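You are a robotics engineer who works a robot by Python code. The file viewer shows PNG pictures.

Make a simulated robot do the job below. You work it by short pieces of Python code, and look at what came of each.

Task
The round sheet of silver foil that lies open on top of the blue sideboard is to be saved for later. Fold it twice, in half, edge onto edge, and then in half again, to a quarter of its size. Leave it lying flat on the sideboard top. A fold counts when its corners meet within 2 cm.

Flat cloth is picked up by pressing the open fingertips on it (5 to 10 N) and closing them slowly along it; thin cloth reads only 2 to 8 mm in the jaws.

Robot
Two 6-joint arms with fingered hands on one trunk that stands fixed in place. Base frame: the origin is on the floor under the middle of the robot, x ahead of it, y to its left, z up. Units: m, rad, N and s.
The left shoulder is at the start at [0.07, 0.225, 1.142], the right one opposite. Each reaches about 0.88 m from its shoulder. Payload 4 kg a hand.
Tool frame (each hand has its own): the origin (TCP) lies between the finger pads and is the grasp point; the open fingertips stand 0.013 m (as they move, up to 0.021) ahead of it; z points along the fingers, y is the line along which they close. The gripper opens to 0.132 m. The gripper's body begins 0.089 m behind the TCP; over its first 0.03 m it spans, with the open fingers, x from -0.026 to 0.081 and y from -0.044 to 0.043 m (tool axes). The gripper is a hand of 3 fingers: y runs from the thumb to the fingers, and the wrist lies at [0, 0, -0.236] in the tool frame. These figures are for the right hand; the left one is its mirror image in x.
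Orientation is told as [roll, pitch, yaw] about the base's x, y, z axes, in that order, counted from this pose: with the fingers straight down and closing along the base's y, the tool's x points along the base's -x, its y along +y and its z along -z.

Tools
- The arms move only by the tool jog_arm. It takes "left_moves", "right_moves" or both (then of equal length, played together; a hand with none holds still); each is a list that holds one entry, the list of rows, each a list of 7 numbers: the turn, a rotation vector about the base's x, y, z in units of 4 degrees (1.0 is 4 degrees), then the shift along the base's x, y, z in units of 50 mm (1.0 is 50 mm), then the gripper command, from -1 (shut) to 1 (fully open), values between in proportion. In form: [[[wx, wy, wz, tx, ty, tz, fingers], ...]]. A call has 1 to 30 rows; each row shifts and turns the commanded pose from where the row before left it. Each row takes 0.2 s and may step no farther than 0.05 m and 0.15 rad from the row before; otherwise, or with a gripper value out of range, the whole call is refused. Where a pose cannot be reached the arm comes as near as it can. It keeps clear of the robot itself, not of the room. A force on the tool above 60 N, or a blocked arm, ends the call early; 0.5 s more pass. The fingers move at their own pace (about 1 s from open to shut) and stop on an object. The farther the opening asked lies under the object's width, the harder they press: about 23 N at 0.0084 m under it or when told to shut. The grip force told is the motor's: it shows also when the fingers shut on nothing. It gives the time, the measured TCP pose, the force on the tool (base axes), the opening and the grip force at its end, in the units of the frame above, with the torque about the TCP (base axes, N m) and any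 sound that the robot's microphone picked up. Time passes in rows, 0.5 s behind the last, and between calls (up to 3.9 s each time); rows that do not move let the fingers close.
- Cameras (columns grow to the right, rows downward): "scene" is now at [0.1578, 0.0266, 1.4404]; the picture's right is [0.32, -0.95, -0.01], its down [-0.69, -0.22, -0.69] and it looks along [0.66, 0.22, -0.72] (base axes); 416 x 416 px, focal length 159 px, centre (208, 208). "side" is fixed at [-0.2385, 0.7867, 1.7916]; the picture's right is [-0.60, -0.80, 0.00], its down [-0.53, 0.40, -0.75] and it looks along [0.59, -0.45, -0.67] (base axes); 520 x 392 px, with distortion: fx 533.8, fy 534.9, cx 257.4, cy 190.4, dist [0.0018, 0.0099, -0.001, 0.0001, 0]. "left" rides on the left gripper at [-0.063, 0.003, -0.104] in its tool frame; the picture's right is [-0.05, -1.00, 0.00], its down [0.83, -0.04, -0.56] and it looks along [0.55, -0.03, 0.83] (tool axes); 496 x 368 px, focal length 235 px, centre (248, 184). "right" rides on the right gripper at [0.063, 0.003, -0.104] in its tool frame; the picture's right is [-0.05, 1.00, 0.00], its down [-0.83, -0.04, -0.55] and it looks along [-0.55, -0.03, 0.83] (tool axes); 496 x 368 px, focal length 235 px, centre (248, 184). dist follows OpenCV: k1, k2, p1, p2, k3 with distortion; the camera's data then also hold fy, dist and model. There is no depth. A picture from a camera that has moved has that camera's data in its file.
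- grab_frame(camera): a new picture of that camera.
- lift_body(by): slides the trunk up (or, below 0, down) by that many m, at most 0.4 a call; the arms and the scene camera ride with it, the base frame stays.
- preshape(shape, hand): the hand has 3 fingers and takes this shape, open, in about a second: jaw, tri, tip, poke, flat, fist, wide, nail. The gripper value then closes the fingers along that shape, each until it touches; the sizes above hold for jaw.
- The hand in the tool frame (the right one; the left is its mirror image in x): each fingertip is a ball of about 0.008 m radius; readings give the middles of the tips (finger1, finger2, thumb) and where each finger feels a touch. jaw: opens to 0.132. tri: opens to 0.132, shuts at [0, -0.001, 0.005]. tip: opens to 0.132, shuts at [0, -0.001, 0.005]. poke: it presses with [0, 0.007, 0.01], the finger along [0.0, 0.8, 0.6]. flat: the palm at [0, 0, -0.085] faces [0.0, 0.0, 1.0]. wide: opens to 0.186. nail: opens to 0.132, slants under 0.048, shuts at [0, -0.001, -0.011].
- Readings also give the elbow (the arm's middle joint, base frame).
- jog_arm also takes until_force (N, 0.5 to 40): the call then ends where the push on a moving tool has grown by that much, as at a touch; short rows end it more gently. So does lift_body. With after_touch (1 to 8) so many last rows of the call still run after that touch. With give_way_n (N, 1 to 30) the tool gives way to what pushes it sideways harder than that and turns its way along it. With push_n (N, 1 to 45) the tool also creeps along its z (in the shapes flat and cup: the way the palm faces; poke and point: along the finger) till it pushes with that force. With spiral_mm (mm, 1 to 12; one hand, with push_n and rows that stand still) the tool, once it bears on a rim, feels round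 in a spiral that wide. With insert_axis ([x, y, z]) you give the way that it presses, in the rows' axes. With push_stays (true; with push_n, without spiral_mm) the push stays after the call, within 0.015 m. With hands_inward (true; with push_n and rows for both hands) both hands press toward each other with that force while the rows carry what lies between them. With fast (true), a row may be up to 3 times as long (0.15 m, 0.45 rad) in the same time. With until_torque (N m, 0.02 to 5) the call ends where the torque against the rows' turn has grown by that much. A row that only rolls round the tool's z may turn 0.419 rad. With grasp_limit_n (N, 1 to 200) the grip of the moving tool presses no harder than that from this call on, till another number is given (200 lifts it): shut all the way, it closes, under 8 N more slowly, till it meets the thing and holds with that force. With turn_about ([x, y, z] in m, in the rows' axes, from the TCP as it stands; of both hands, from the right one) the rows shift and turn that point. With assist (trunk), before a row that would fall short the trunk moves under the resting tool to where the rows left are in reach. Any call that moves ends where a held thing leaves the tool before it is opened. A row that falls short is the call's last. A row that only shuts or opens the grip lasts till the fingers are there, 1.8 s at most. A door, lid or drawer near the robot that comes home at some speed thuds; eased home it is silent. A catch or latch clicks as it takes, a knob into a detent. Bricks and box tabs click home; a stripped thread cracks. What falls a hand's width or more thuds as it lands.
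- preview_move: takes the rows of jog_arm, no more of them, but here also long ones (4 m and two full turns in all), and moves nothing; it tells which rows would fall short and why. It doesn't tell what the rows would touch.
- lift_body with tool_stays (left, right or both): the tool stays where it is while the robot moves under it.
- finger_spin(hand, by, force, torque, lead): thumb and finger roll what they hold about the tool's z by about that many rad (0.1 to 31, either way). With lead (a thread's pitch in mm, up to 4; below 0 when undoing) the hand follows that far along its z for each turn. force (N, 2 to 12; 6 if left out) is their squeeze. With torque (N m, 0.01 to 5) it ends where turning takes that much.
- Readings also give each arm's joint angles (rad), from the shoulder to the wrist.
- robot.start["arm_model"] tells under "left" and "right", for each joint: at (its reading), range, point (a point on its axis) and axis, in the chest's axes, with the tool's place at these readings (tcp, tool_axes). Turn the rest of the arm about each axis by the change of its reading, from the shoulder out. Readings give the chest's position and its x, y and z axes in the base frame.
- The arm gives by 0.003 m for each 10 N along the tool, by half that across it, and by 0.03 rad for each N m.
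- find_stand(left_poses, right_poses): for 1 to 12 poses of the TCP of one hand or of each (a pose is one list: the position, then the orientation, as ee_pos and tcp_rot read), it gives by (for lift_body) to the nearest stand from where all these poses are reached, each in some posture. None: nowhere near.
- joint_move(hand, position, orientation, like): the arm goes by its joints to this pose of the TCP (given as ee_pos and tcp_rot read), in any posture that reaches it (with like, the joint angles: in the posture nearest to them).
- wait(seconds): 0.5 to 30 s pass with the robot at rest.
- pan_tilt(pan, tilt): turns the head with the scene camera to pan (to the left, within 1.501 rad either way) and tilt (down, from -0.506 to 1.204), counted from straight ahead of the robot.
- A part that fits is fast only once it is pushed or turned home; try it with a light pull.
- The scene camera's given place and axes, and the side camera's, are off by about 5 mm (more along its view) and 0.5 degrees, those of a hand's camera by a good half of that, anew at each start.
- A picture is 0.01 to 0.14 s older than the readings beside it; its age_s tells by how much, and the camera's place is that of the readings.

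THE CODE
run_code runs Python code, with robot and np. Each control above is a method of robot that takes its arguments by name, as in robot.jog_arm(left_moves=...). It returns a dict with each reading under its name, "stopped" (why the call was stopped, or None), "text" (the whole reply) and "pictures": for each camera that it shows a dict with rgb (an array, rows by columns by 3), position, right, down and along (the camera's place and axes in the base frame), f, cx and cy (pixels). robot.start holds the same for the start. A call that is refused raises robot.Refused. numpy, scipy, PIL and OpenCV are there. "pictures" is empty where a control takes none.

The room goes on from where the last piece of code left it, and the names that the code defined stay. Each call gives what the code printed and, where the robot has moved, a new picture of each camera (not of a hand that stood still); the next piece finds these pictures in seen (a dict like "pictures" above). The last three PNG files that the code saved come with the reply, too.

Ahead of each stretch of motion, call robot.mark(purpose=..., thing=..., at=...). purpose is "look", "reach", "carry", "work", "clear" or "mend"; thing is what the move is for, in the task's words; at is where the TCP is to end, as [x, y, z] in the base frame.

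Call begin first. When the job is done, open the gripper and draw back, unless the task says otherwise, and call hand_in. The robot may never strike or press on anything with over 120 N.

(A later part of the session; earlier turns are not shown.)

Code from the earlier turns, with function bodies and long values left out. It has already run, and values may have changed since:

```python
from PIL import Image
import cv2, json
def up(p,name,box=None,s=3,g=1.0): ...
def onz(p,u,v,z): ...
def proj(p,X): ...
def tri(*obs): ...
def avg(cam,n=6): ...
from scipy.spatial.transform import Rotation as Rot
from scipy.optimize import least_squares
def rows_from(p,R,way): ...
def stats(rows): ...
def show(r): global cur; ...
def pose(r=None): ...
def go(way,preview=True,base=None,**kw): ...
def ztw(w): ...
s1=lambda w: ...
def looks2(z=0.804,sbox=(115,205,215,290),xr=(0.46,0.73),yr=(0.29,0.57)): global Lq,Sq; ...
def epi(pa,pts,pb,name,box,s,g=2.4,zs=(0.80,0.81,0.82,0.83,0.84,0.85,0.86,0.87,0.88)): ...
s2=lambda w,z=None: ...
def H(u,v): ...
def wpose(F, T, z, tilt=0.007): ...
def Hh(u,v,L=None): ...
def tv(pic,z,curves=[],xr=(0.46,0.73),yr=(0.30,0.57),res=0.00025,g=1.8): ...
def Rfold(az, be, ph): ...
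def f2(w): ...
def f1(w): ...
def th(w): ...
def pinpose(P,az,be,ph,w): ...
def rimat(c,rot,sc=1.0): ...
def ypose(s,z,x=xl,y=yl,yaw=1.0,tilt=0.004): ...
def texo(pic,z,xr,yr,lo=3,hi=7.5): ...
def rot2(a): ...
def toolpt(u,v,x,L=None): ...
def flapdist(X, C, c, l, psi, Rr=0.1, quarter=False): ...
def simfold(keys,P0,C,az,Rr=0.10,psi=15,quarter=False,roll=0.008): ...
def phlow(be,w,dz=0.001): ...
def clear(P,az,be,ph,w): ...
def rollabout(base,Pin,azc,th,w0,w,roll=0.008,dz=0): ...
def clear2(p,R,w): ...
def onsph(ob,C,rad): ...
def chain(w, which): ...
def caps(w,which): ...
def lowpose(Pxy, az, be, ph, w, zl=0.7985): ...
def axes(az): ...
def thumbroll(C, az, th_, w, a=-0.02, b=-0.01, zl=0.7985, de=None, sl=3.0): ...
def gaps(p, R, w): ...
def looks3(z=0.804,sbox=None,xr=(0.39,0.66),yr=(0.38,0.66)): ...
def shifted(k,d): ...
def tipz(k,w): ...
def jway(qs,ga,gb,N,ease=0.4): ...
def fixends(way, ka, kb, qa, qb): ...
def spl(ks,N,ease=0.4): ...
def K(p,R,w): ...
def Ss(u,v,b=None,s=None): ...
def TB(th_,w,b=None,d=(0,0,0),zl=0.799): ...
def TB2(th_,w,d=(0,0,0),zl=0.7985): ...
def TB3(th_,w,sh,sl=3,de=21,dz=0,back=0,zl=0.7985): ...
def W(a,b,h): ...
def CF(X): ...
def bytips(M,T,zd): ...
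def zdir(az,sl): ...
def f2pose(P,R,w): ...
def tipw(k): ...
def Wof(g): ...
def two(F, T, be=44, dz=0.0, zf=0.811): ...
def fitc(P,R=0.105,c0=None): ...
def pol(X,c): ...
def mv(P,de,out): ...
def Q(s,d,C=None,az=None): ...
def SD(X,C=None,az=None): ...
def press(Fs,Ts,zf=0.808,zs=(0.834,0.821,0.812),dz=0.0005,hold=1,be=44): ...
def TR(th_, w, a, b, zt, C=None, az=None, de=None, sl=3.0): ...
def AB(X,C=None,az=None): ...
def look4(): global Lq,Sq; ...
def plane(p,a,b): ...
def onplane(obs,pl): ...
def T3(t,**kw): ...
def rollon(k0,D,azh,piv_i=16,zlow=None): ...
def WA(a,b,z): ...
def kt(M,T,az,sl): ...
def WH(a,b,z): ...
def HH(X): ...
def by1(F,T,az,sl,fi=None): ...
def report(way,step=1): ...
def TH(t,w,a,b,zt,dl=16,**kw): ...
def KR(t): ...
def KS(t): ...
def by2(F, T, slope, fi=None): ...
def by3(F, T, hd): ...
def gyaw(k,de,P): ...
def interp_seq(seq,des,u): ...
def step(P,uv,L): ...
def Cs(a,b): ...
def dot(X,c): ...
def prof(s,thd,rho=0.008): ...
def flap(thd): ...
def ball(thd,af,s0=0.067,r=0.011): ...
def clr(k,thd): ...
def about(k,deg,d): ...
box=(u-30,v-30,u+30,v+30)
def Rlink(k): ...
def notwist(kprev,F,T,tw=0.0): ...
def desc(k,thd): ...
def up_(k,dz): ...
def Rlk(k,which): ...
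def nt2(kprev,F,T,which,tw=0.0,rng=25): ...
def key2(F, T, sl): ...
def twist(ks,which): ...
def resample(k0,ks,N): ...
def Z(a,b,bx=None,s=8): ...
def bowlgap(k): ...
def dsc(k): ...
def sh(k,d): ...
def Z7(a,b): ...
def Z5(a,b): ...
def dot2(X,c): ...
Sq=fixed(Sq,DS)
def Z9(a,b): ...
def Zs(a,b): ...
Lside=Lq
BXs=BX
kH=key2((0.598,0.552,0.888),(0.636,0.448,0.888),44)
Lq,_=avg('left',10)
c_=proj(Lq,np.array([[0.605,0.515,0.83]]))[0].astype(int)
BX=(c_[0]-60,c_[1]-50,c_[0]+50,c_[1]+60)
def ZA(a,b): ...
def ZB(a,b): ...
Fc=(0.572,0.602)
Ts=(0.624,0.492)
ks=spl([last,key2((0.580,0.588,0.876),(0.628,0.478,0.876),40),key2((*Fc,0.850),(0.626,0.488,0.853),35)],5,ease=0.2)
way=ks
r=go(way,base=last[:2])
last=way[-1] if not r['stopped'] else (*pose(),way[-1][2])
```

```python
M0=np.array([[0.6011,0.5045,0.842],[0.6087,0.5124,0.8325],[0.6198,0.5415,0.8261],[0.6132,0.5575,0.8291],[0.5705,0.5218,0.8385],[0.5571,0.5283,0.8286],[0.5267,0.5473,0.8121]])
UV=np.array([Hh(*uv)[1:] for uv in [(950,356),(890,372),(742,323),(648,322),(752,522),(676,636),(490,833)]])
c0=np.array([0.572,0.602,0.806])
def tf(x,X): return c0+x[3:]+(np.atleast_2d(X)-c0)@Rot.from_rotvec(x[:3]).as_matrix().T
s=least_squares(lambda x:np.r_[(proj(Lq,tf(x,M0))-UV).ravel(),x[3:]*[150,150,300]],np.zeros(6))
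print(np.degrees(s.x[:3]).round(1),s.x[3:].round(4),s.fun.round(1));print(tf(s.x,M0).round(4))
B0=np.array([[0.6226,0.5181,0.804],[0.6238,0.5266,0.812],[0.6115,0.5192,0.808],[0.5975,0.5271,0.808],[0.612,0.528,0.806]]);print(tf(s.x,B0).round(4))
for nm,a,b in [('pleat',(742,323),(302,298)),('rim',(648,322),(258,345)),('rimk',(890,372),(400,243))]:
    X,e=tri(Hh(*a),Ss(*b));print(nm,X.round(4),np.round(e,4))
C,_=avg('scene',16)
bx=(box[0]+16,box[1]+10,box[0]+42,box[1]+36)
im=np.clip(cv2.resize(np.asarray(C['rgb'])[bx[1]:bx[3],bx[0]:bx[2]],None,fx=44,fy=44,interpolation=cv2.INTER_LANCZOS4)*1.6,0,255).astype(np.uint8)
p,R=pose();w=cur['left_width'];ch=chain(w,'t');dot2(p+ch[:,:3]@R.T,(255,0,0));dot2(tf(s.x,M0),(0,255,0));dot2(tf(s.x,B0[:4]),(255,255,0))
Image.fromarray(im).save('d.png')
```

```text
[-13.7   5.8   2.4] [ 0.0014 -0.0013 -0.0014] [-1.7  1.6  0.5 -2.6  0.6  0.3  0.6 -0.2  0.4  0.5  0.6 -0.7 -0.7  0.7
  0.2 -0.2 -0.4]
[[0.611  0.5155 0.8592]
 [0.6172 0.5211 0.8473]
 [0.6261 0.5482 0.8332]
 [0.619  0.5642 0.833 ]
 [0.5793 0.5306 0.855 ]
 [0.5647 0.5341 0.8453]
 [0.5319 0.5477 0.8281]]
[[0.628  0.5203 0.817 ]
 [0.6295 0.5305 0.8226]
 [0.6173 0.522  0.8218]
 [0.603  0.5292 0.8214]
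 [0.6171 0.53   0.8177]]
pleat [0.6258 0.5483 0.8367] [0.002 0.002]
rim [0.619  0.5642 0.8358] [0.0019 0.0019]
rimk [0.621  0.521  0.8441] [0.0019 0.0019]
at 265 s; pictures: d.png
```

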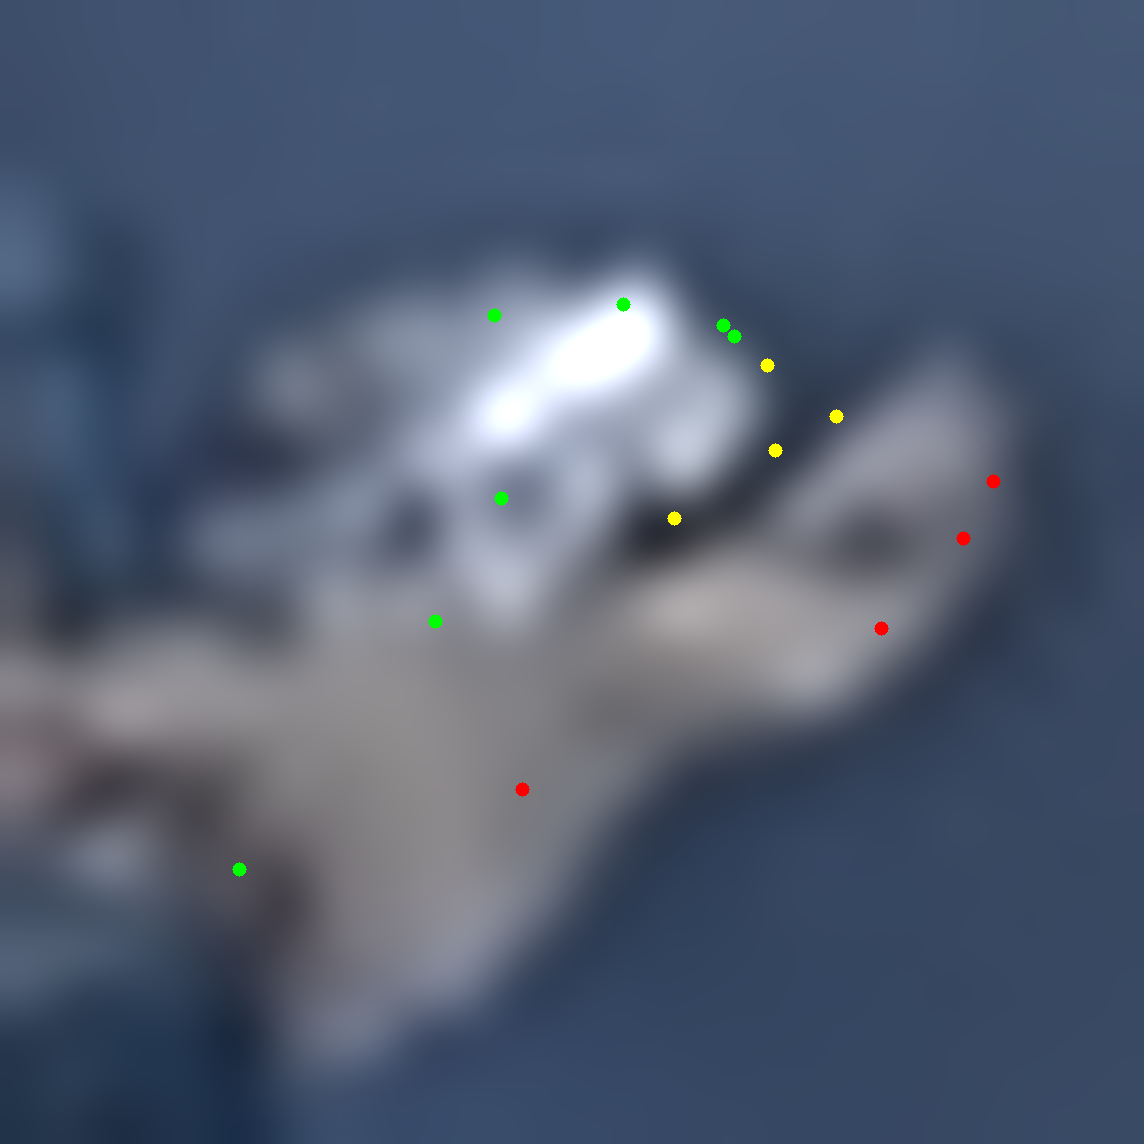

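```python
look4()
print(last, dsc(last))
```

```text
[[0.584, 0.607, 0.825], [0.572, 0.602, 0.804], [0.624, 0.492, 0.818]] w 0.105 az 22 sl 33 tkn [0.607 0.485 0.83 ] fkn [0.553 0.597 0.817] [ 1.58  0.66  0.    1.4  -0.32  0.84  1.67] 0.0 0.037
(array([0.59676528, 0.54776887, 0.81892436]), array([[-0.49485476, -0.38449669,  0.7792824 ],
       [-0.22776265,  0.92282088,  0.31068602],
       [-0.83859582, -0.02374697, -0.54423629]]), 0.12719111058575217) None
at 265 s; pictures: b.png, c.png
```

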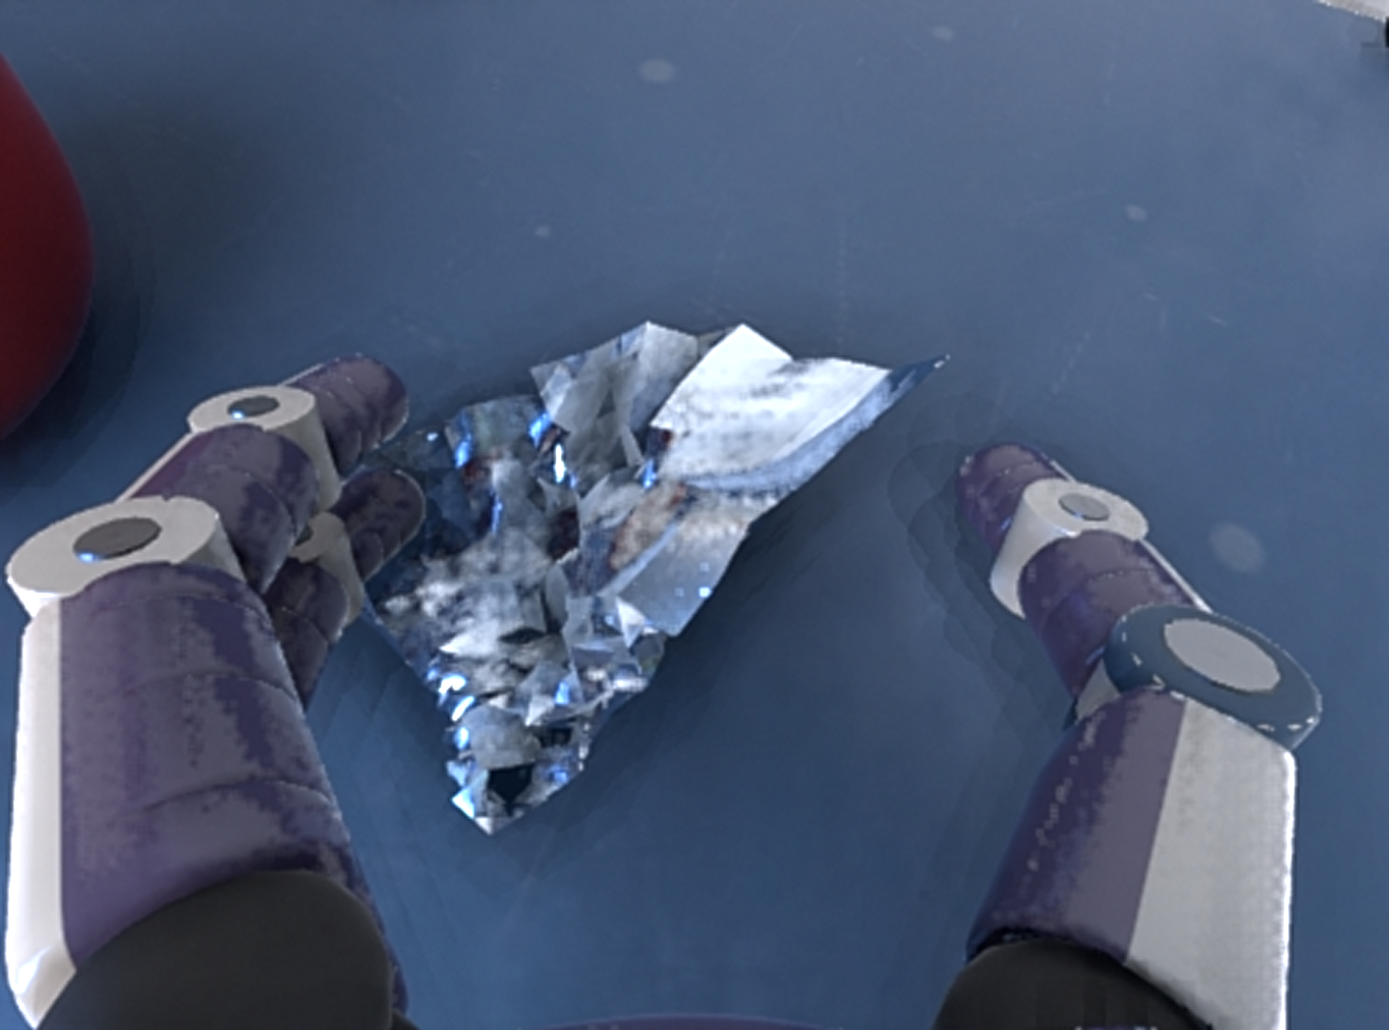

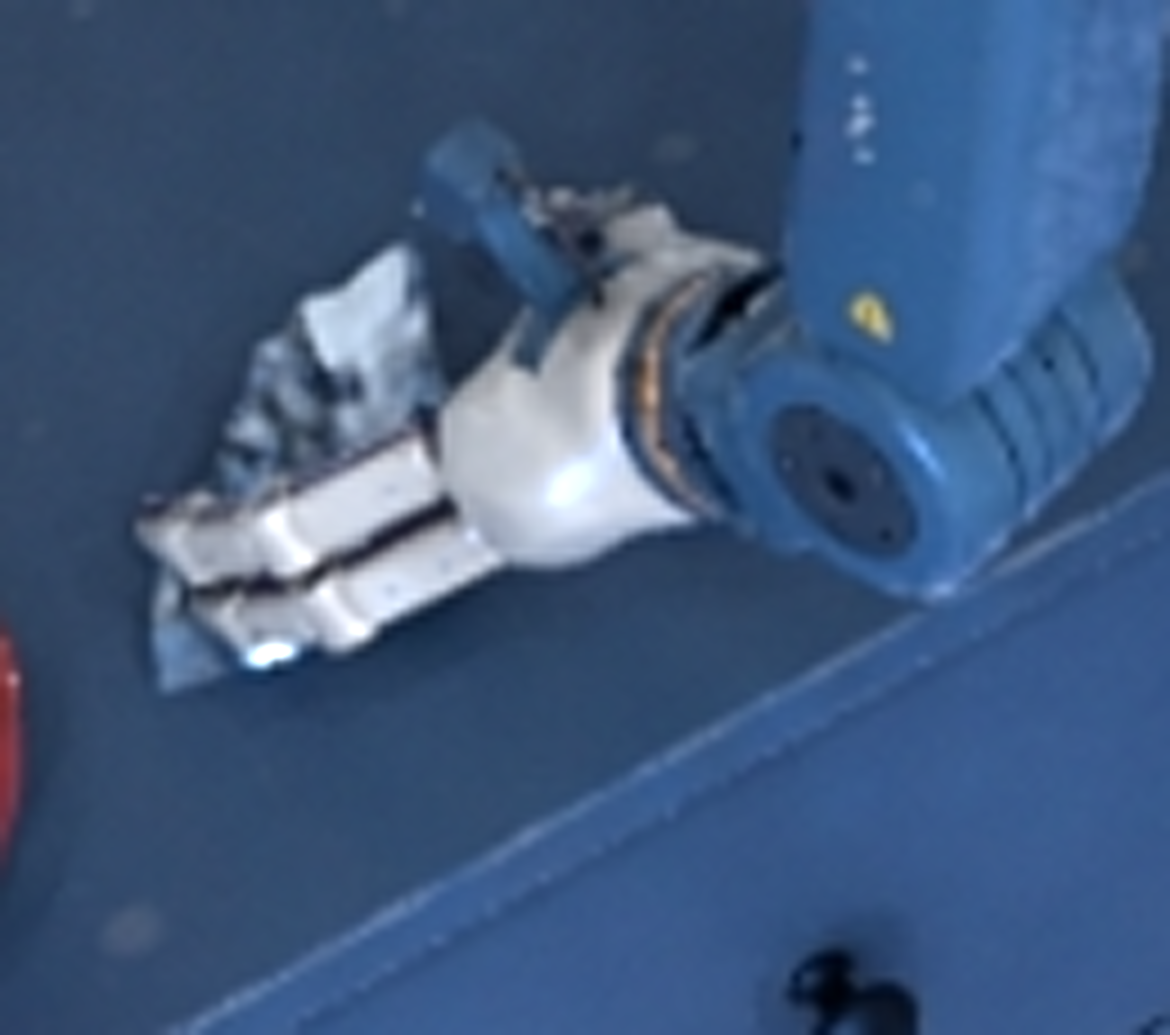

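```python
Cq,f=avg('scene',12)
pts=np.array([(0.611,0.5155,0.859),(0.628,0.520,0.817),(0.6295,0.5305,0.823),(0.617,0.522,0.822),(0.603,0.529,0.821),(0.579,0.531,0.855),tipw(last)[2],(0.532,0.548,0.828)])
uv=proj(Cq,pts);print(uv.round(1))
c=uv[:6].mean(0).astype(int);bx=(c[0]-20,c[1]-18,c[0]+20,c[1]+22)
im=np.clip(cv2.resize(Cq['rgb'][bx[1]:bx[3],bx[0]:bx[2]],None,fx=24,fy=24,interpolation=cv2.INTER_LANCZOS4)*1.8,0,255).astype(np.uint8)
Image.fromarray(im).save('a.png')
for i,(u,v) in enumerate(uv):
    a,b=int((u-1.2-bx[0]+.5)*24),int((v-.5-bx[1]+.5)*24);cv2.circle(im,(a,b),5,(255,0,0),-1);cv2.putText(im,str(i),(a+6,b),0,0.8,(255,255,0),2)
Image.fromarray(im).save('b.png')
print(f['text'][:1500])
```

```text
[[154.  222.9]
 [156.5 225. ]
 [154.9 223.8]
 [155.1 225.8]
 [152.9 227.3]
 [148.8 226.8]
 [160.2 226.5]
 [142.9 235.2]]
taken
at 265 s; pictures: a.png, b.png
```

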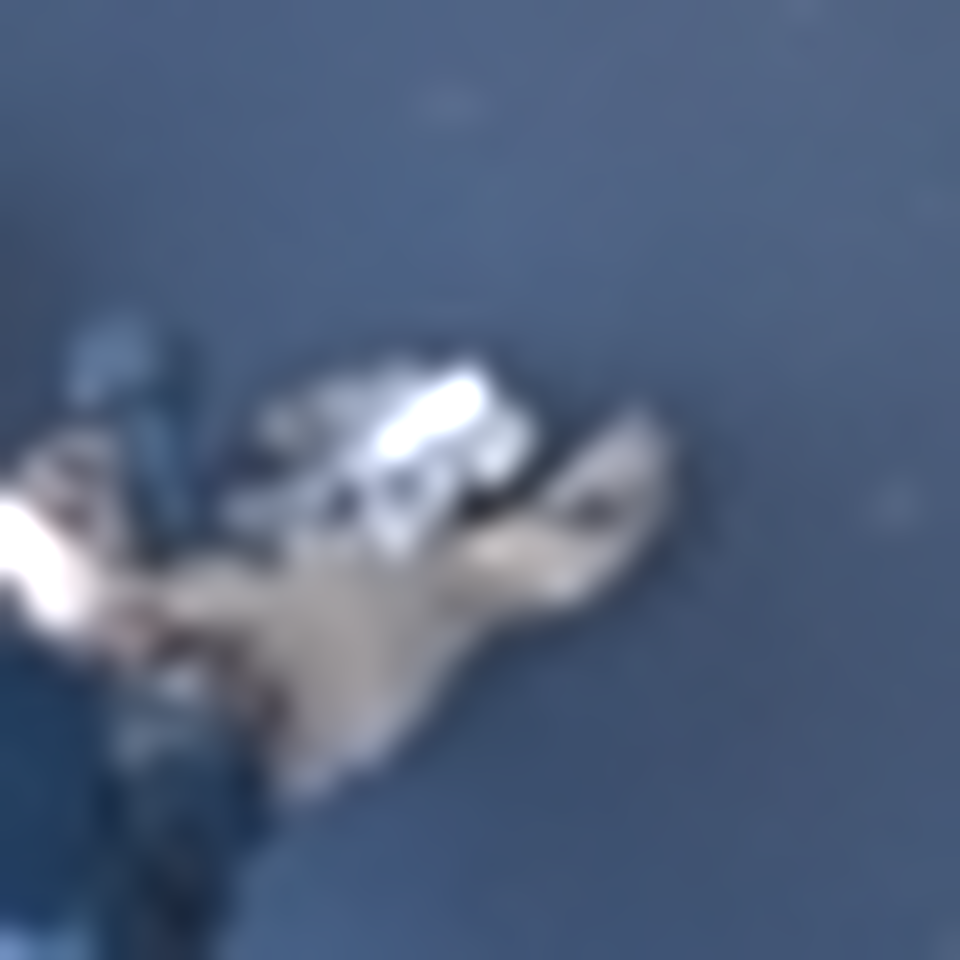

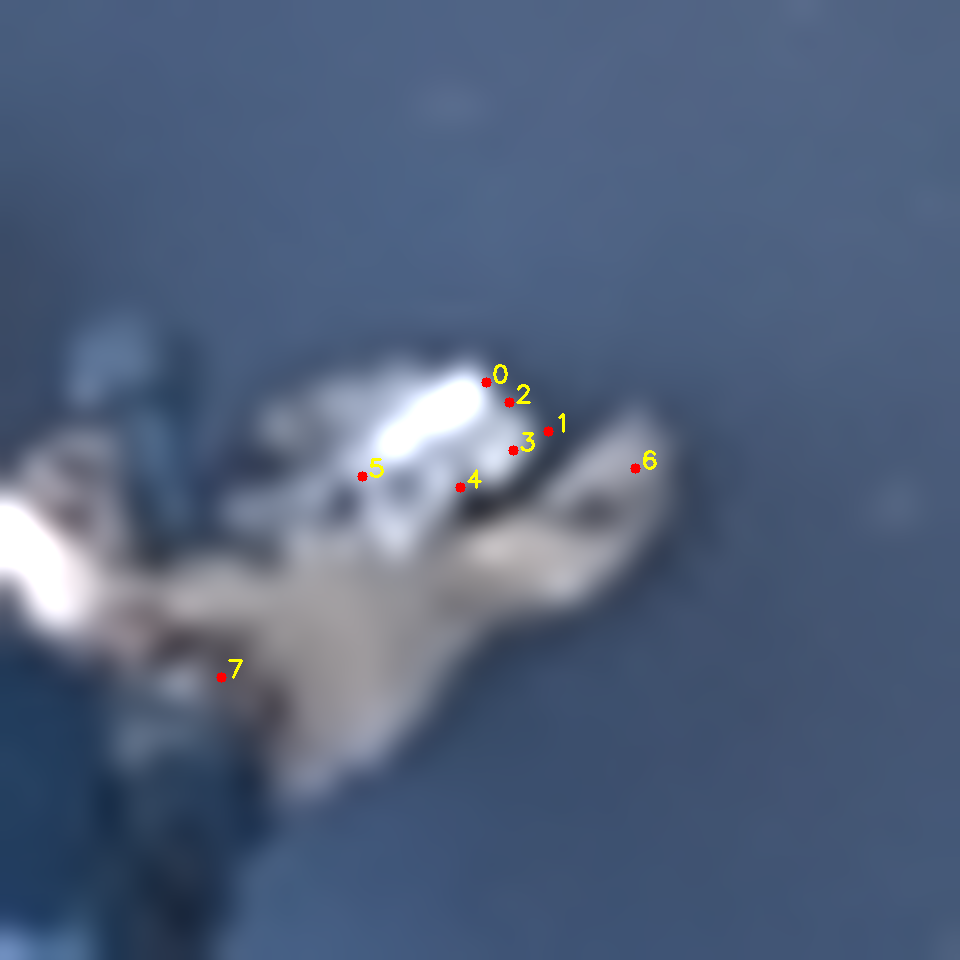

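```python
print(Fc, cur.get('left_opening'), [k for k in cur.keys() if k.startswith('left')])
Fp=np.array([Fc[0],Fc[1],0.8045])
Ts=[(0.623,0.498,0.828),(0.6215,0.506,0.833),(0.620,0.513,0.834),(0.6185,0.520,0.834),(0.617,0.526,0.832),(0.616,0.531,0.828),(0.616,0.5315,0.820),(0.616,0.5315,0.812),(0.616,0.5315,0.8055),(0.617,0.524,0.8055),(0.618,0.517,0.8055),(0.619,0.510,0.8055)]
ks=[last]
for T in Ts: ks.append(nt2(ks[-1],Fp,np.array(T),'f2'))
for k in ks: dsc(k);print('   ',gaps(k[0],k[1],Wof(k[2])), (k[0]+k[1]@chain(Wof(k[2]),'t')[0,:3]).round(3))
print(twist(ks,'f2'))
print(chain(0.07,'t'))
```

```text
(0.572, 0.602) None ['left_ee_pos', 'left_tcp_rot', 'left_wrist_force', 'left_torque', 'left_width', 'left_grasp_force', 'left_shape', 'left_fingertips', 'left_touch', 'left_joint angles', 'left_elbow', "left joints allow a turn about the tool's z of"]
[[0.584, 0.607, 0.825], [0.572, 0.602, 0.804], [0.624, 0.492, 0.818]] w 0.105 az 22 sl 33 tkn [0.607 0.485 0.83 ] fkn [0.553 0.597 0.817] [ 1.58  0.66  0.    1.4  -0.32  0.84  1.67] 0.0 0.037
    ([0.017, -0.003, 0.043, 0.044, 0.108, 0.062], 0.187) [0.624 0.494 0.818]
[[0.583, 0.609, 0.824], [0.572, 0.602, 0.804], [0.623, 0.498, 0.828]] w 0.101 az 19 sl 34 tkn [0.606 0.492 0.84 ] fkn [0.553 0.598 0.817] [ 1.6   0.7   0.    1.4  -0.42  0.81  1.79] 0.0 0.034
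    ([0.016, -0.003, 0.053, 0.046, 0.111, 0.069], 0.2) [0.623 0.5   0.827]
[[0.582, 0.61, 0.825], [0.572, 0.602, 0.804], [0.622, 0.506, 0.833]] w 0.094 az 19 sl 31 tkn [0.604 0.499 0.845] fkn [0.552 0.598 0.816] [ 1.57  0.7   0.    1.39 -0.43  0.88  1.85] 0.0 0.033
    ([0.017, -0.003, 0.055, 0.042, 0.108, 0.064], 0.205) [0.621 0.508 0.832]
[[0.578, 0.609, 0.826], [0.572, 0.602, 0.804], [0.62, 0.513, 0.834]] w 0.088 az 22 sl 21 tkn [0.602 0.503 0.842] fkn [0.55  0.598 0.812] [ 1.45  0.63  0.    1.34 -0.27  1.11  1.88] 0.0 0.033
    ([0.019, -0.003, 0.047, 0.026, 0.098, 0.041], 0.196) [0.62  0.515 0.834]
[[0.574, 0.608, 0.828], [0.572, 0.602, 0.804], [0.618, 0.52, 0.834]] w 0.081 az 26 sl 12 tkn [0.602 0.507 0.839] fkn [0.549 0.598 0.808] [ 1.31  0.54  0.    1.23 -0.09  1.28  1.91] 0.0 0.034
    ([0.02, -0.004, 0.037, 0.01, 0.086, 0.017], 0.185) [0.618 0.522 0.834]
[[0.571, 0.606, 0.828], [0.572, 0.602, 0.804], [0.617, 0.526, 0.832]] w 0.075 az 31 sl 2 tkn [0.602 0.51  0.834] fkn [0.549 0.597 0.804] [1.15 0.44 0.   1.05 0.12 1.4  1.91] 0.0 0.036
    ([0.018, -0.006, 0.021, 0.0, 0.07, -0.01], 0.171) [0.617 0.528 0.832]
[[0.567, 0.603, 0.828], [0.572, 0.602, 0.804], [0.616, 0.531, 0.828]] w 0.069 az 35 sl -8 tkn [0.603 0.513 0.826] fkn [0.549 0.598 0.8  ] [0.94 0.36 0.   0.71 0.34 1.42 1.84] 0.0 0.038
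    ([0.004, -0.011, -0.0, 0.0, 0.049, -0.03], 0.156) [0.616 0.533 0.828]
[[0.566, 0.599, 0.828], [0.572, 0.602, 0.804], [0.616, 0.532, 0.82]] w 0.067 az 35 sl -15 tkn [0.605 0.513 0.815] fkn [0.549 0.598 0.799] [0.64 0.33 0.   0.19 0.49 1.3  1.65] 0.0045 0.039
    ([-0.009, -0.011, -0.011, 0.0, 0.034, -0.034], 0.158) [0.616 0.533 0.82 ]
[[0.566, 0.596, 0.827], [0.572, 0.602, 0.804], [0.616, 0.532, 0.812]] w 0.066 az 35 sl -21 tkn [0.605 0.514 0.805] fkn [0.55  0.599 0.797] [0.63 0.32 0.   0.19 0.48 1.37 1.57] 0.0258 0.039
    ([-0.011, -0.011, -0.011, 0.0, 0.014, -0.037], 0.169) [0.616 0.533 0.812]
[[0.565, 0.594, 0.826], [0.572, 0.602, 0.804], [0.616, 0.532, 0.806]] w 0.065 az 33 sl -25 tkn [0.606 0.515 0.796] fkn [0.55  0.6   0.797] [0.62 0.33 0.   0.19 0.46 1.42 1.51] 0.0422 0.038
    ([-0.011, -0.011, -0.011, 0.0, 0.0, -0.039], 0.182) [0.616 0.533 0.806]
[[0.558, 0.59, 0.82], [0.572, 0.602, 0.804], [0.617, 0.524, 0.806]] w 0.072 az 32 sl -50 tkn [0.609 0.512 0.789] fkn [0.555 0.601 0.788] [0.61 0.32 0.   0.19 0.47 1.7  1.54] 0.1241 0.037
    ([-0.011, -0.011, -0.011, 0.0, 0.0, -0.05], 0.196) [0.616 0.525 0.806]
[[0.553, 0.588, 0.811], [0.572, 0.602, 0.804], [0.618, 0.517, 0.806]] w 0.079 az 33 sl -75 tkn [0.616 0.51  0.785] fkn [0.563 0.604 0.783] [0.62 0.32 0.   0.19 0.49 1.97 1.59] 0.206 0.035
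    ([-0.011, -0.011, -0.011, 0.0, 0.0, -0.05], 0.221) [0.617 0.518 0.806]
[[0.557, 0.591, 0.82], [0.572, 0.602, 0.804], [0.619, 0.51, 0.806]] w 0.086 az 29 sl -50 tkn [0.608 0.501 0.788] fkn [0.556 0.599 0.787] [0.6  0.32 0.   0.19 0.43 1.71 1.59] 0.124 0.039
    ([-0.011, -0.011, -0.011, 0.0, 0.0, -0.05], 0.196) [0.619 0.511 0.806]
[-0.  -0.   0.   0.   0.   0.   0.   0.   0.   2.1  2.5  2.5]
[[ 0.         -0.043       0.005       0.008     ]
 [ 0.         -0.05166667 -0.01630467  0.0095    ]
 [ 0.         -0.05494737 -0.04914119  0.0105    ]
 [ 0.         -0.028      -0.1         0.011     ]]
at 265 s; pictures: none, as the robot has not moved
```

```python
for sl in (33,27):
    ks=[last]+[key2(Fp,np.array(T),sl) for T in Ts]
    for k in ks[1:]:
        dsc(k);ch=chain(Wof(k[2]),'t');print('   ',gaps(k[0],k[1],Wof(k[2])), (k[0]+k[1]@ch[2,:3]).round(3))
    print(twist(ks,'f2'))
    print([np.degrees(Rot.from_matrix(Rlk(k,'f2')@Rlk(ks[0],'f2').T).as_rotvec()).round(0).tolist() for k in ks])
```

```text
[[0.583, 0.609, 0.824], [0.572, 0.602, 0.804], [0.623, 0.498, 0.828]] w 0.101 az 19 sl 33 tkn [0.605 0.492 0.84 ] fkn [0.553 0.598 0.817] [ 1.59  0.7   0.    1.4  -0.41  0.83  1.79] 0.0 0.034
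    ([0.017, -0.003, 0.053, 0.045, 0.11, 0.067], 0.199) [0.579 0.484 0.858]
[[0.583, 0.61, 0.824], [0.572, 0.602, 0.804], [0.622, 0.506, 0.833]] w 0.094 az 18 sl 33 tkn [0.604 0.499 0.845] fkn [0.552 0.599 0.817] [ 1.6   0.72  0.    1.39 -0.46  0.82  1.86] 0.0 0.032
    ([0.016, -0.003, 0.057, 0.045, 0.11, 0.069], 0.207) [0.578 0.491 0.863]
[[0.582, 0.611, 0.824], [0.572, 0.602, 0.804], [0.62, 0.513, 0.834]] w 0.088 az 18 sl 33 tkn [0.604 0.505 0.846] fkn [0.552 0.6   0.816] [ 1.6   0.72  0.    1.38 -0.47  0.82  1.89] 0.0 0.03
    ([0.016, -0.003, 0.059, 0.045, 0.11, 0.07], 0.211) [0.577 0.496 0.864]
[[0.582, 0.611, 0.824], [0.572, 0.602, 0.804], [0.618, 0.52, 0.834]] w 0.081 az 19 sl 33 tkn [0.603 0.51  0.847] fkn [0.551 0.601 0.816] [ 1.6   0.73  0.    1.38 -0.47  0.82  1.91] 0.0 0.028
    ([0.016, -0.003, 0.059, 0.044, 0.109, 0.07], 0.213) [0.578 0.5   0.865]
[[0.582, 0.611, 0.824], [0.572, 0.602, 0.804], [0.617, 0.526, 0.832]] w 0.075 az 20 sl 33 tkn [0.603 0.515 0.845] fkn [0.551 0.603 0.815] [ 1.59  0.72  0.    1.38 -0.44  0.82  1.89] 0.0 0.027
    ([0.016, -0.003, 0.057, 0.044, 0.108, 0.069], 0.212) [0.578 0.503 0.863]
[[0.582, 0.611, 0.824], [0.572, 0.602, 0.804], [0.616, 0.531, 0.828]] w 0.069 az 22 sl 33 tkn [0.603 0.518 0.84 ] fkn [0.551 0.603 0.815] [ 1.59  0.71  0.    1.38 -0.37  0.82  1.84] 0.0 0.027
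    ([0.016, -0.003, 0.053, 0.043, 0.108, 0.067], 0.206) [0.58  0.505 0.859]
[[0.583, 0.609, 0.825], [0.572, 0.602, 0.804], [0.616, 0.532, 0.82]] w 0.067 az 26 sl 33 tkn [0.604 0.517 0.832] fkn [0.551 0.603 0.815] [ 1.57  0.67  0.    1.38 -0.26  0.82  1.71] 0.0 0.029
    ([0.017, -0.003, 0.045, 0.043, 0.108, 0.063], 0.192) [0.581 0.502 0.85 ]
[[0.584, 0.607, 0.825], [0.572, 0.602, 0.804], [0.616, 0.532, 0.812]] w 0.066 az 29 sl 33 tkn [0.605 0.516 0.823] fkn [0.552 0.602 0.816] [ 1.56  0.63  0.    1.37 -0.15  0.83  1.58] 0.0 0.031
    ([0.017, -0.003, 0.036, 0.04, 0.105, 0.059], 0.179) [0.583 0.499 0.84 ]
[[0.585, 0.606, 0.824], [0.572, 0.602, 0.804], [0.616, 0.532, 0.806]] w 0.065 az 32 sl 33 tkn [0.606 0.515 0.815] fkn [0.552 0.602 0.817] [ 1.55  0.6   0.    1.37 -0.06  0.83  1.47] 0.0 0.034
    ([0.017, -0.003, 0.029, 0.034, 0.099, 0.055], 0.167) [0.584 0.497 0.833]
[[0.585, 0.606, 0.824], [0.572, 0.602, 0.804], [0.617, 0.524, 0.806]] w 0.072 az 30 sl 33 tkn [0.605 0.509 0.816] fkn [0.552 0.6   0.817] [ 1.55  0.61  0.    1.37 -0.11  0.83  1.49] 0.0 0.035
    ([0.017, -0.003, 0.03, 0.034, 0.099, 0.055], 0.171) [0.582 0.493 0.834]
[[0.585, 0.606, 0.824], [0.572, 0.602, 0.804], [0.618, 0.517, 0.806]] w 0.079 az 29 sl 33 tkn [0.604 0.504 0.817] fkn [0.553 0.599 0.817] [ 1.55  0.61  0.    1.38 -0.14  0.84  1.51] 0.0 0.037
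    ([0.017, -0.003, 0.031, 0.034, 0.099, 0.055], 0.174) [0.581 0.489 0.835]
[[0.585, 0.606, 0.825], [0.572, 0.602, 0.804], [0.619, 0.51, 0.806]] w 0.086 az 27 sl 33 tkn [0.604 0.499 0.817] fkn [0.553 0.598 0.817] [ 1.55  0.62  0.    1.38 -0.18  0.84  1.52] 0.0 0.038
    ([0.017, -0.003, 0.031, 0.035, 0.1, 0.055], 0.175) [0.58  0.485 0.835]
[  0.1  -0.6  -3.   -5.5  -8.1 -10.6 -11.8 -12.5 -12.7 -10.   -7.5  -5. ]
[[0.0, 0.0, 0.0], [-5.0, -2.0, 0.0], [-9.0, -3.0, -1.0], [-12.0, -5.0, -3.0], [-14.0, -7.0, -6.0], [-16.0, -8.0, -8.0], [-16.0, -8.0, -11.0], [-12.0, -6.0, -12.0], [-8.0, -3.0, -13.0], [-4.0, -1.0, -13.0], [-2.0, 0.0, -10.0], [0.0, 1.0, -8.0], [2.0, 1.0, -5.0]]
[[0.581, 0.609, 0.826], [0.572, 0.602, 0.804], [0.623, 0.498, 0.828]] w 0.101 az 21 sl 27 tkn [0.604 0.491 0.838] fkn [0.552 0.597 0.815] [ 1.52  0.65  0.    1.38 -0.34  0.98  1.79] 0.0 0.035
    ([0.018, -0.003, 0.047, 0.036, 0.105, 0.052], 0.194) [0.576 0.482 0.853]
[[0.581, 0.61, 0.826], [0.572, 0.602, 0.804], [0.622, 0.506, 0.833]] w 0.094 az 20 sl 27 tkn [0.603 0.498 0.843] fkn [0.551 0.598 0.815] [ 1.52  0.67  0.    1.37 -0.37  0.98  1.85] 0.0 0.033
    ([0.018, -0.003, 0.051, 0.036, 0.105, 0.055], 0.2) [0.575 0.489 0.858]
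[[0.58, 0.61, 0.825], [0.572, 0.602, 0.804], [0.62, 0.513, 0.834]] w 0.088 az 20 sl 27 tkn [0.603 0.504 0.844] fkn [0.551 0.599 0.814] [ 1.53  0.68  0.    1.37 -0.37  0.97  1.88] 0.0 0.032
    ([0.018, -0.003, 0.053, 0.036, 0.104, 0.055], 0.203) [0.575 0.493 0.86 ]
[[0.58, 0.611, 0.825], [0.572, 0.602, 0.804], [0.618, 0.52, 0.834]] w 0.081 az 21 sl 27 tkn [0.602 0.509 0.845] fkn [0.55  0.6   0.814] [ 1.52  0.68  0.    1.37 -0.36  0.97  1.89] 0.0 0.03
    ([0.017, -0.003, 0.053, 0.035, 0.104, 0.055], 0.205) [0.576 0.497 0.86 ]
[[0.58, 0.611, 0.825], [0.572, 0.602, 0.804], [0.617, 0.526, 0.832]] w 0.075 az 22 sl 27 tkn [0.602 0.514 0.843] fkn [0.55  0.601 0.813] [ 1.52  0.67  0.    1.36 -0.33  0.97  1.88] 0.0 0.029
    ([0.018, -0.003, 0.051, 0.034, 0.103, 0.054], 0.203) [0.576 0.5   0.858]
[[0.58, 0.61, 0.826], [0.572, 0.602, 0.804], [0.616, 0.531, 0.828]] w 0.069 az 24 sl 27 tkn [0.603 0.517 0.838] fkn [0.55  0.602 0.813] [ 1.51  0.66  0.    1.36 -0.28  0.97  1.83] 0.0 0.029
    ([0.018, -0.003, 0.047, 0.034, 0.103, 0.052], 0.198) [0.578 0.502 0.854]
[[0.581, 0.608, 0.826], [0.572, 0.602, 0.804], [0.616, 0.532, 0.82]] w 0.067 az 27 sl 27 tkn [0.604 0.516 0.83 ] fkn [0.55  0.602 0.814] [ 1.5   0.62  0.    1.36 -0.19  0.97  1.72] 0.0 0.031
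    ([0.018, -0.003, 0.039, 0.034, 0.103, 0.048], 0.187) [0.58  0.499 0.845]
[[0.582, 0.606, 0.826], [0.572, 0.602, 0.804], [0.616, 0.532, 0.812]] w 0.066 az 30 sl 27 tkn [0.604 0.515 0.821] fkn [0.551 0.602 0.815] [ 1.49  0.59  0.    1.35 -0.1   0.97  1.6 ] 0.0 0.033
    ([0.018, -0.003, 0.03, 0.03, 0.099, 0.043], 0.175) [0.581 0.497 0.835]
[[0.583, 0.605, 0.826], [0.572, 0.602, 0.804], [0.616, 0.532, 0.806]] w 0.065 az 32 sl 27 tkn [0.605 0.515 0.814] fkn [0.551 0.601 0.815] [ 1.48  0.57  0.    1.34 -0.03  0.96  1.51] 0.0 0.035
    ([0.018, -0.003, 0.023, 0.024, 0.093, 0.04], 0.166) [0.582 0.495 0.828]
[[0.583, 0.605, 0.826], [0.572, 0.602, 0.804], [0.617, 0.524, 0.806]] w 0.072 az 30 sl 27 tkn [0.604 0.509 0.814] fkn [0.551 0.6   0.815] [ 1.48  0.58  0.    1.34 -0.08  0.97  1.52] 0.0 0.037
    ([0.018, -0.003, 0.024, 0.024, 0.093, 0.04], 0.17) [0.58  0.491 0.829]
[[0.583, 0.605, 0.826], [0.572, 0.602, 0.804], [0.618, 0.517, 0.806]] w 0.079 az 29 sl 27 tkn [0.603 0.503 0.815] fkn [0.551 0.598 0.815] [ 1.48  0.58  0.    1.35 -0.12  0.98  1.54] 0.0 0.038
    ([0.018, -0.003, 0.025, 0.025, 0.094, 0.04], 0.173) [0.578 0.488 0.83 ]
[[0.583, 0.605, 0.826], [0.572, 0.602, 0.804], [0.619, 0.51, 0.806]] w 0.086 az 27 sl 27 tkn [0.603 0.498 0.815] fkn [0.552 0.597 0.815] [ 1.48  0.59  0.    1.35 -0.15  0.98  1.55] 0.0 0.039
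    ([0.018, -0.003, 0.025, 0.025, 0.094, 0.04], 0.175) [0.577 0.484 0.83 ]
[  1.1   0.4  -2.3  -5.   -7.7 -10.5 -11.8 -12.5 -12.7  -9.8  -7.1  -4.4]
[[0.0, 0.0, 0.0], [-2.0, -7.0, 1.0], [-6.0, -9.0, 1.0], [-9.0, -10.0, -2.0], [-11.0, -12.0, -5.0], [-12.0, -13.0, -7.0], [-12.0, -13.0, -10.0], [-8.0, -11.0, -12.0], [-4.0, -8.0, -13.0], [-0.0, -5.0, -13.0], [2.0, -5.0, -10.0], [3.0, -4.0, -8.0], [5.0, -4.0, -5.0]]
at 265 s; pictures: none, as the robot has not moved
```

```python
def Tpol(r,hd,z): return np.array([Fc[0]+r*np.cos(np.radians(hd)),Fc[1]+r*np.sin(np.radians(hd)),z])
def Fz(z): return np.array([Fc[0],Fc[1],z])
kS=key2(Fz(0.8045),Tpol(0.1195,-77,0.826),33)
w0=Wof(last[2])
dsc(kS);print(gaps(kS[0],kS[1],Wof(kS[2])),w0,Wof(kS[2]))
# keep the opening as it is
from scipy.optimize import brentq
def keyw(Fz_,hd,z,w,sl=33):
    r=brentq(lambda r:Wof(key2(Fz(Fz_),Tpol(r,hd,z),sl)[2])-w,0.05,0.16,xtol=1e-5);k=key2(Fz(Fz_),Tpol(r,hd,z),sl);return k
kS=keyw(0.8045,-77,0.826,w0);kS=(kS[0],kS[1],last[2])
way=[up_(last,0.003),up_(last,0.006),up_(last,0.0085),up_(last,0.009)]
for s in (0.2,0.55,0.88,1.0):
    k=keyw(0.8135,-64.7+s*(-77+64.7),0.827+s*0.008,w0);way.append((k[0],k[1],last[2]))
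way+=[up_(kS,0.007),up_(kS,0.004),up_(kS,0.0015),kS]
for k in way: print(tipw(k)[1:].round(4).tolist(),bowlgap(k))
robot.mark(purpose='mend',thing='silver foil: pin its crease with the thumb before the mouth of the layers',at=kS[0].tolist())
r=go(way,base=last[:2]);last=way[-1] if not r['stopped'] else (*pose(),way[-1][2])
look4()
```

```text
[[0.585, 0.606, 0.825], [0.572, 0.602, 0.804], [0.599, 0.486, 0.826]] w 0.104 az 7 sl 33 tkn [0.58  0.483 0.838] fkn [0.552 0.602 0.817] [ 1.58  0.78  0.    1.36 -0.77  0.85  1.86] 0.0 0.034
([0.017, -0.003, 0.051, 0.045, 0.11, 0.069], 0.221) 0.10482877328447494 0.10382425253234549
[[0.572, 0.602, 0.8075], [0.624, 0.492, 0.821]] 0.037
[[0.572, 0.602, 0.8105], [0.624, 0.492, 0.824]] 0.037
[[0.572, 0.602, 0.813], [0.624, 0.492, 0.8265]] 0.037
[[0.572, 0.602, 0.8135], [0.624, 0.492, 0.827]] 0.037
[[0.572, 0.602, 0.8135], [0.6192, 0.49, 0.8286]] 0.037
[[0.572, 0.602, 0.8135], [0.6105, 0.4872, 0.8314]] 0.035
[[0.572, 0.602, 0.8135], [0.6022, 0.4851, 0.834]] 0.034
[[0.572, 0.602, 0.8135], [0.5991, 0.4846, 0.835]] 0.034
[[0.572, 0.602, 0.8115], [0.5991, 0.4846, 0.833]] 0.034
[[0.572, 0.602, 0.8085], [0.5991, 0.4846, 0.83]] 0.034
[[0.572, 0.602, 0.806], [0.5991, 0.4846, 0.8275]] 0.034
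[[0.572, 0.602, 0.8045], [0.5991, 0.4846, 0.826]] 0.034
stopped: None
time 268.1; ee_pos [0.5858, 0.5448, 0.8251]; tcp_rot [-0.143, -0.989, 0.297]; wrist_force [-0.1, 0.0, 8.0]; torque [0.52, 0.1, -0.01]; width 0.1029; grasp_force 0.0; fingertips [[-0.0126, 0.0604, 0.005], [0.0122, 0.0597, 0.0037], [-0.0002, -0.0614, 0.0033]]; joint angles [1.578, 0.78, 0.0, 1.353, -0.763, 0.841, 1.845]; chest position [0.0242, -0.0016, 1.2916]
tips [[0.586, 0.6066, 0.8282], [0.572, 0.6018, 0.8082], [0.5994, 0.4849, 0.8283]]
  > left_touch: [-, [0.016, 0.0642, 0.0138], -]
  > left joints allow a turn about the tool's z of: [4.887, -1.047]
at 268 s; pictures: scene, left, side, b.png, c.png
```

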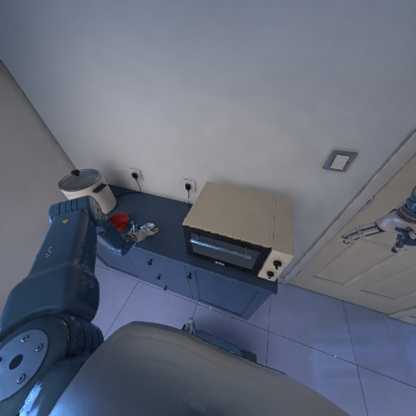

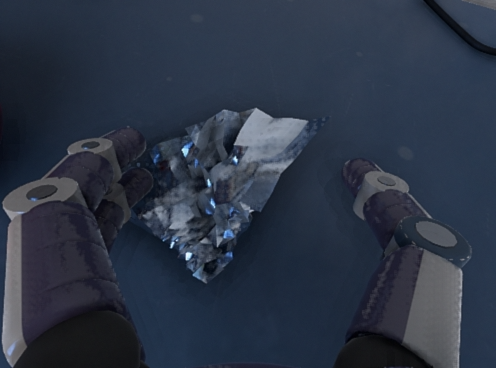

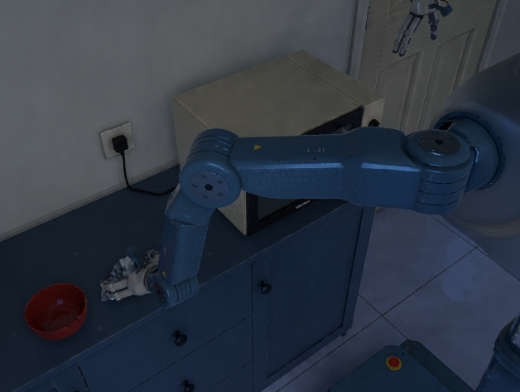

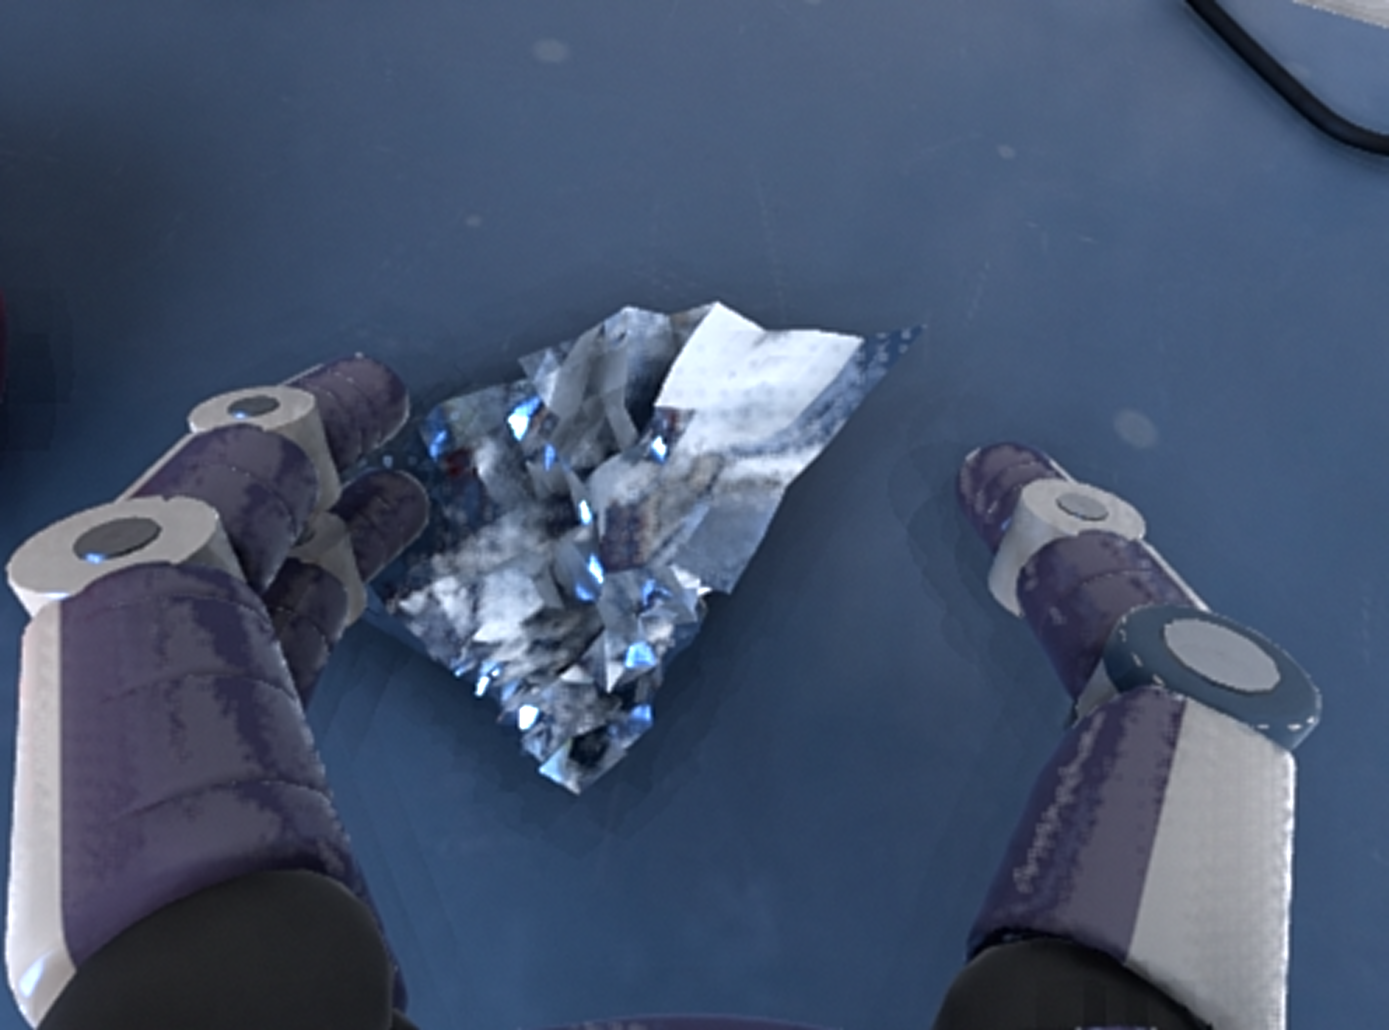

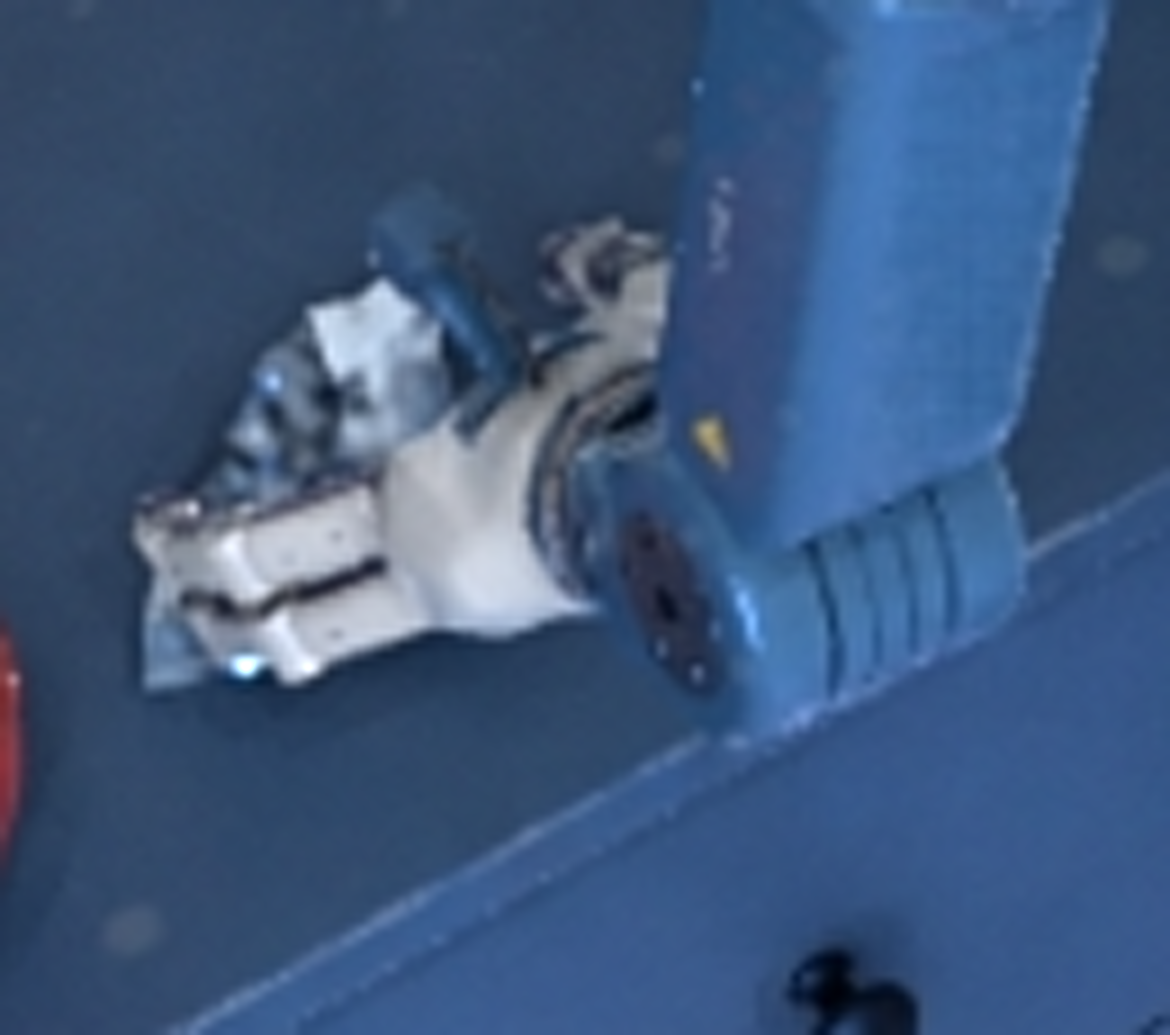

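```python
from scipy.optimize import least_squares
MP=np.array([(0.532,0.548,0.828),(0.611,0.5155,0.859),(0.617,0.521,0.847),(0.626,0.548,0.833),(0.579,0.531,0.855)])
BP=np.array([(0.628,0.520,0.817),(0.6295,0.5305,0.823),(0.617,0.522,0.822),(0.603,0.529,0.821),(0.617,0.530,0.822)])
def fitrig(px,sidepx=None,M=MP):
    uv=np.array([Hh(*p)[1:] for p in px]);P0=np.array([Fc[0],Fc[1],0.802])
    def T(x,X): return P0+x[3:]+(X-P0)@Rot.from_rotvec(x[:3]).as_matrix().T
    def res(x):
        r=[(proj(Lq,T(x,M))-uv).ravel(),x[3:]/np.array([0.002,0.002,0.001])]
        if sidepx:
            for i,p in sidepx.items(): r.append((proj(Sq,T(x,M[i]))[0]-np.array(Ss(*p)[1:]))*1.5)
        return np.concatenate(r)
    s=least_squares(res,np.zeros(6),x_scale=[.1,.1,.1,.01,.01,.01]);print(np.degrees(s.x[:3]).round(1),s.x[3:].round(4),s.fun.round(1))
    return lambda X:T(s.x,X)
Tf=fitrig([(578,794),(925,326),(862,339),(717,302),(783,487)],{3:(307,307)})
print(Tf(MP).round(3));print(Tf(BP).round(3))
d=Tf(BP)-[Fc[0],Fc[1],0];print(np.hypot(d[:,0],d[:,1]).round(3),np.degrees(np.arctan2(d[:,1],d[:,0])).round(1))
print(proj(Sq,Tf(MP)).round(1), Ss(307,307)[1:])
Cq,f=avg('scene',12)
pts=np.r_[Tf(MP)[1:2],Tf(BP)[:4],Tf(MP)[4:5],[tipw(last)[2]]]
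uv=proj(Cq,pts)
c=uv[:6].mean(0).astype(int);bx=(c[0]-20,c[1]-18,c[0]+20,c[1]+22)
im=np.clip(cv2.resize(Cq['rgb'][bx[1]:bx[3],bx[0]:bx[2]],None,fx=24,fy=24,interpolation=cv2.INTER_LANCZOS4)*1.8,0,255).astype(np.uint8)
for i,(u,v) in enumerate(uv):
    a,b=int((u-1.2-bx[0]+.5)*24),int((v-.5-bx[1]+.5)*24);cv2.circle(im,(a,b),4,(255,0,0),-1);cv2.putText(im,str(i),(a+6,b),0,0.6,(255,255,0),1)
Image.fromarray(im).save('a.png')
```

```text
[ 2.8 -1.7 -1.5] [ 0.0006  0.0027 -0.0008] [-0.7  0.1 -0.9  0.7  1.  -1.8 -0.3 -0.2  1.4  0.2  0.3  1.3 -0.8  1.2
  2.3]
[[0.531 0.551 0.823]
 [0.608 0.515 0.855]
 [0.614 0.52  0.843]
 [0.624 0.548 0.831]
 [0.576 0.531 0.851]]
[[0.626 0.521 0.814]
 [0.628 0.531 0.82 ]
 [0.615 0.523 0.819]
 [0.601 0.53  0.817]
 [0.615 0.531 0.819]]
[0.098 0.09  0.09  0.078 0.083] [-56.4 -52.  -61.5 -67.9 -58.8]
[[137.7 288.3]
 [133.9 251.2]
 [131.1 254. ]
 [119.5 260.2]
 [134.1 263.9]] (118.66666666666666, 258.6666666666667)
at 268 s; pictures: a.png
```

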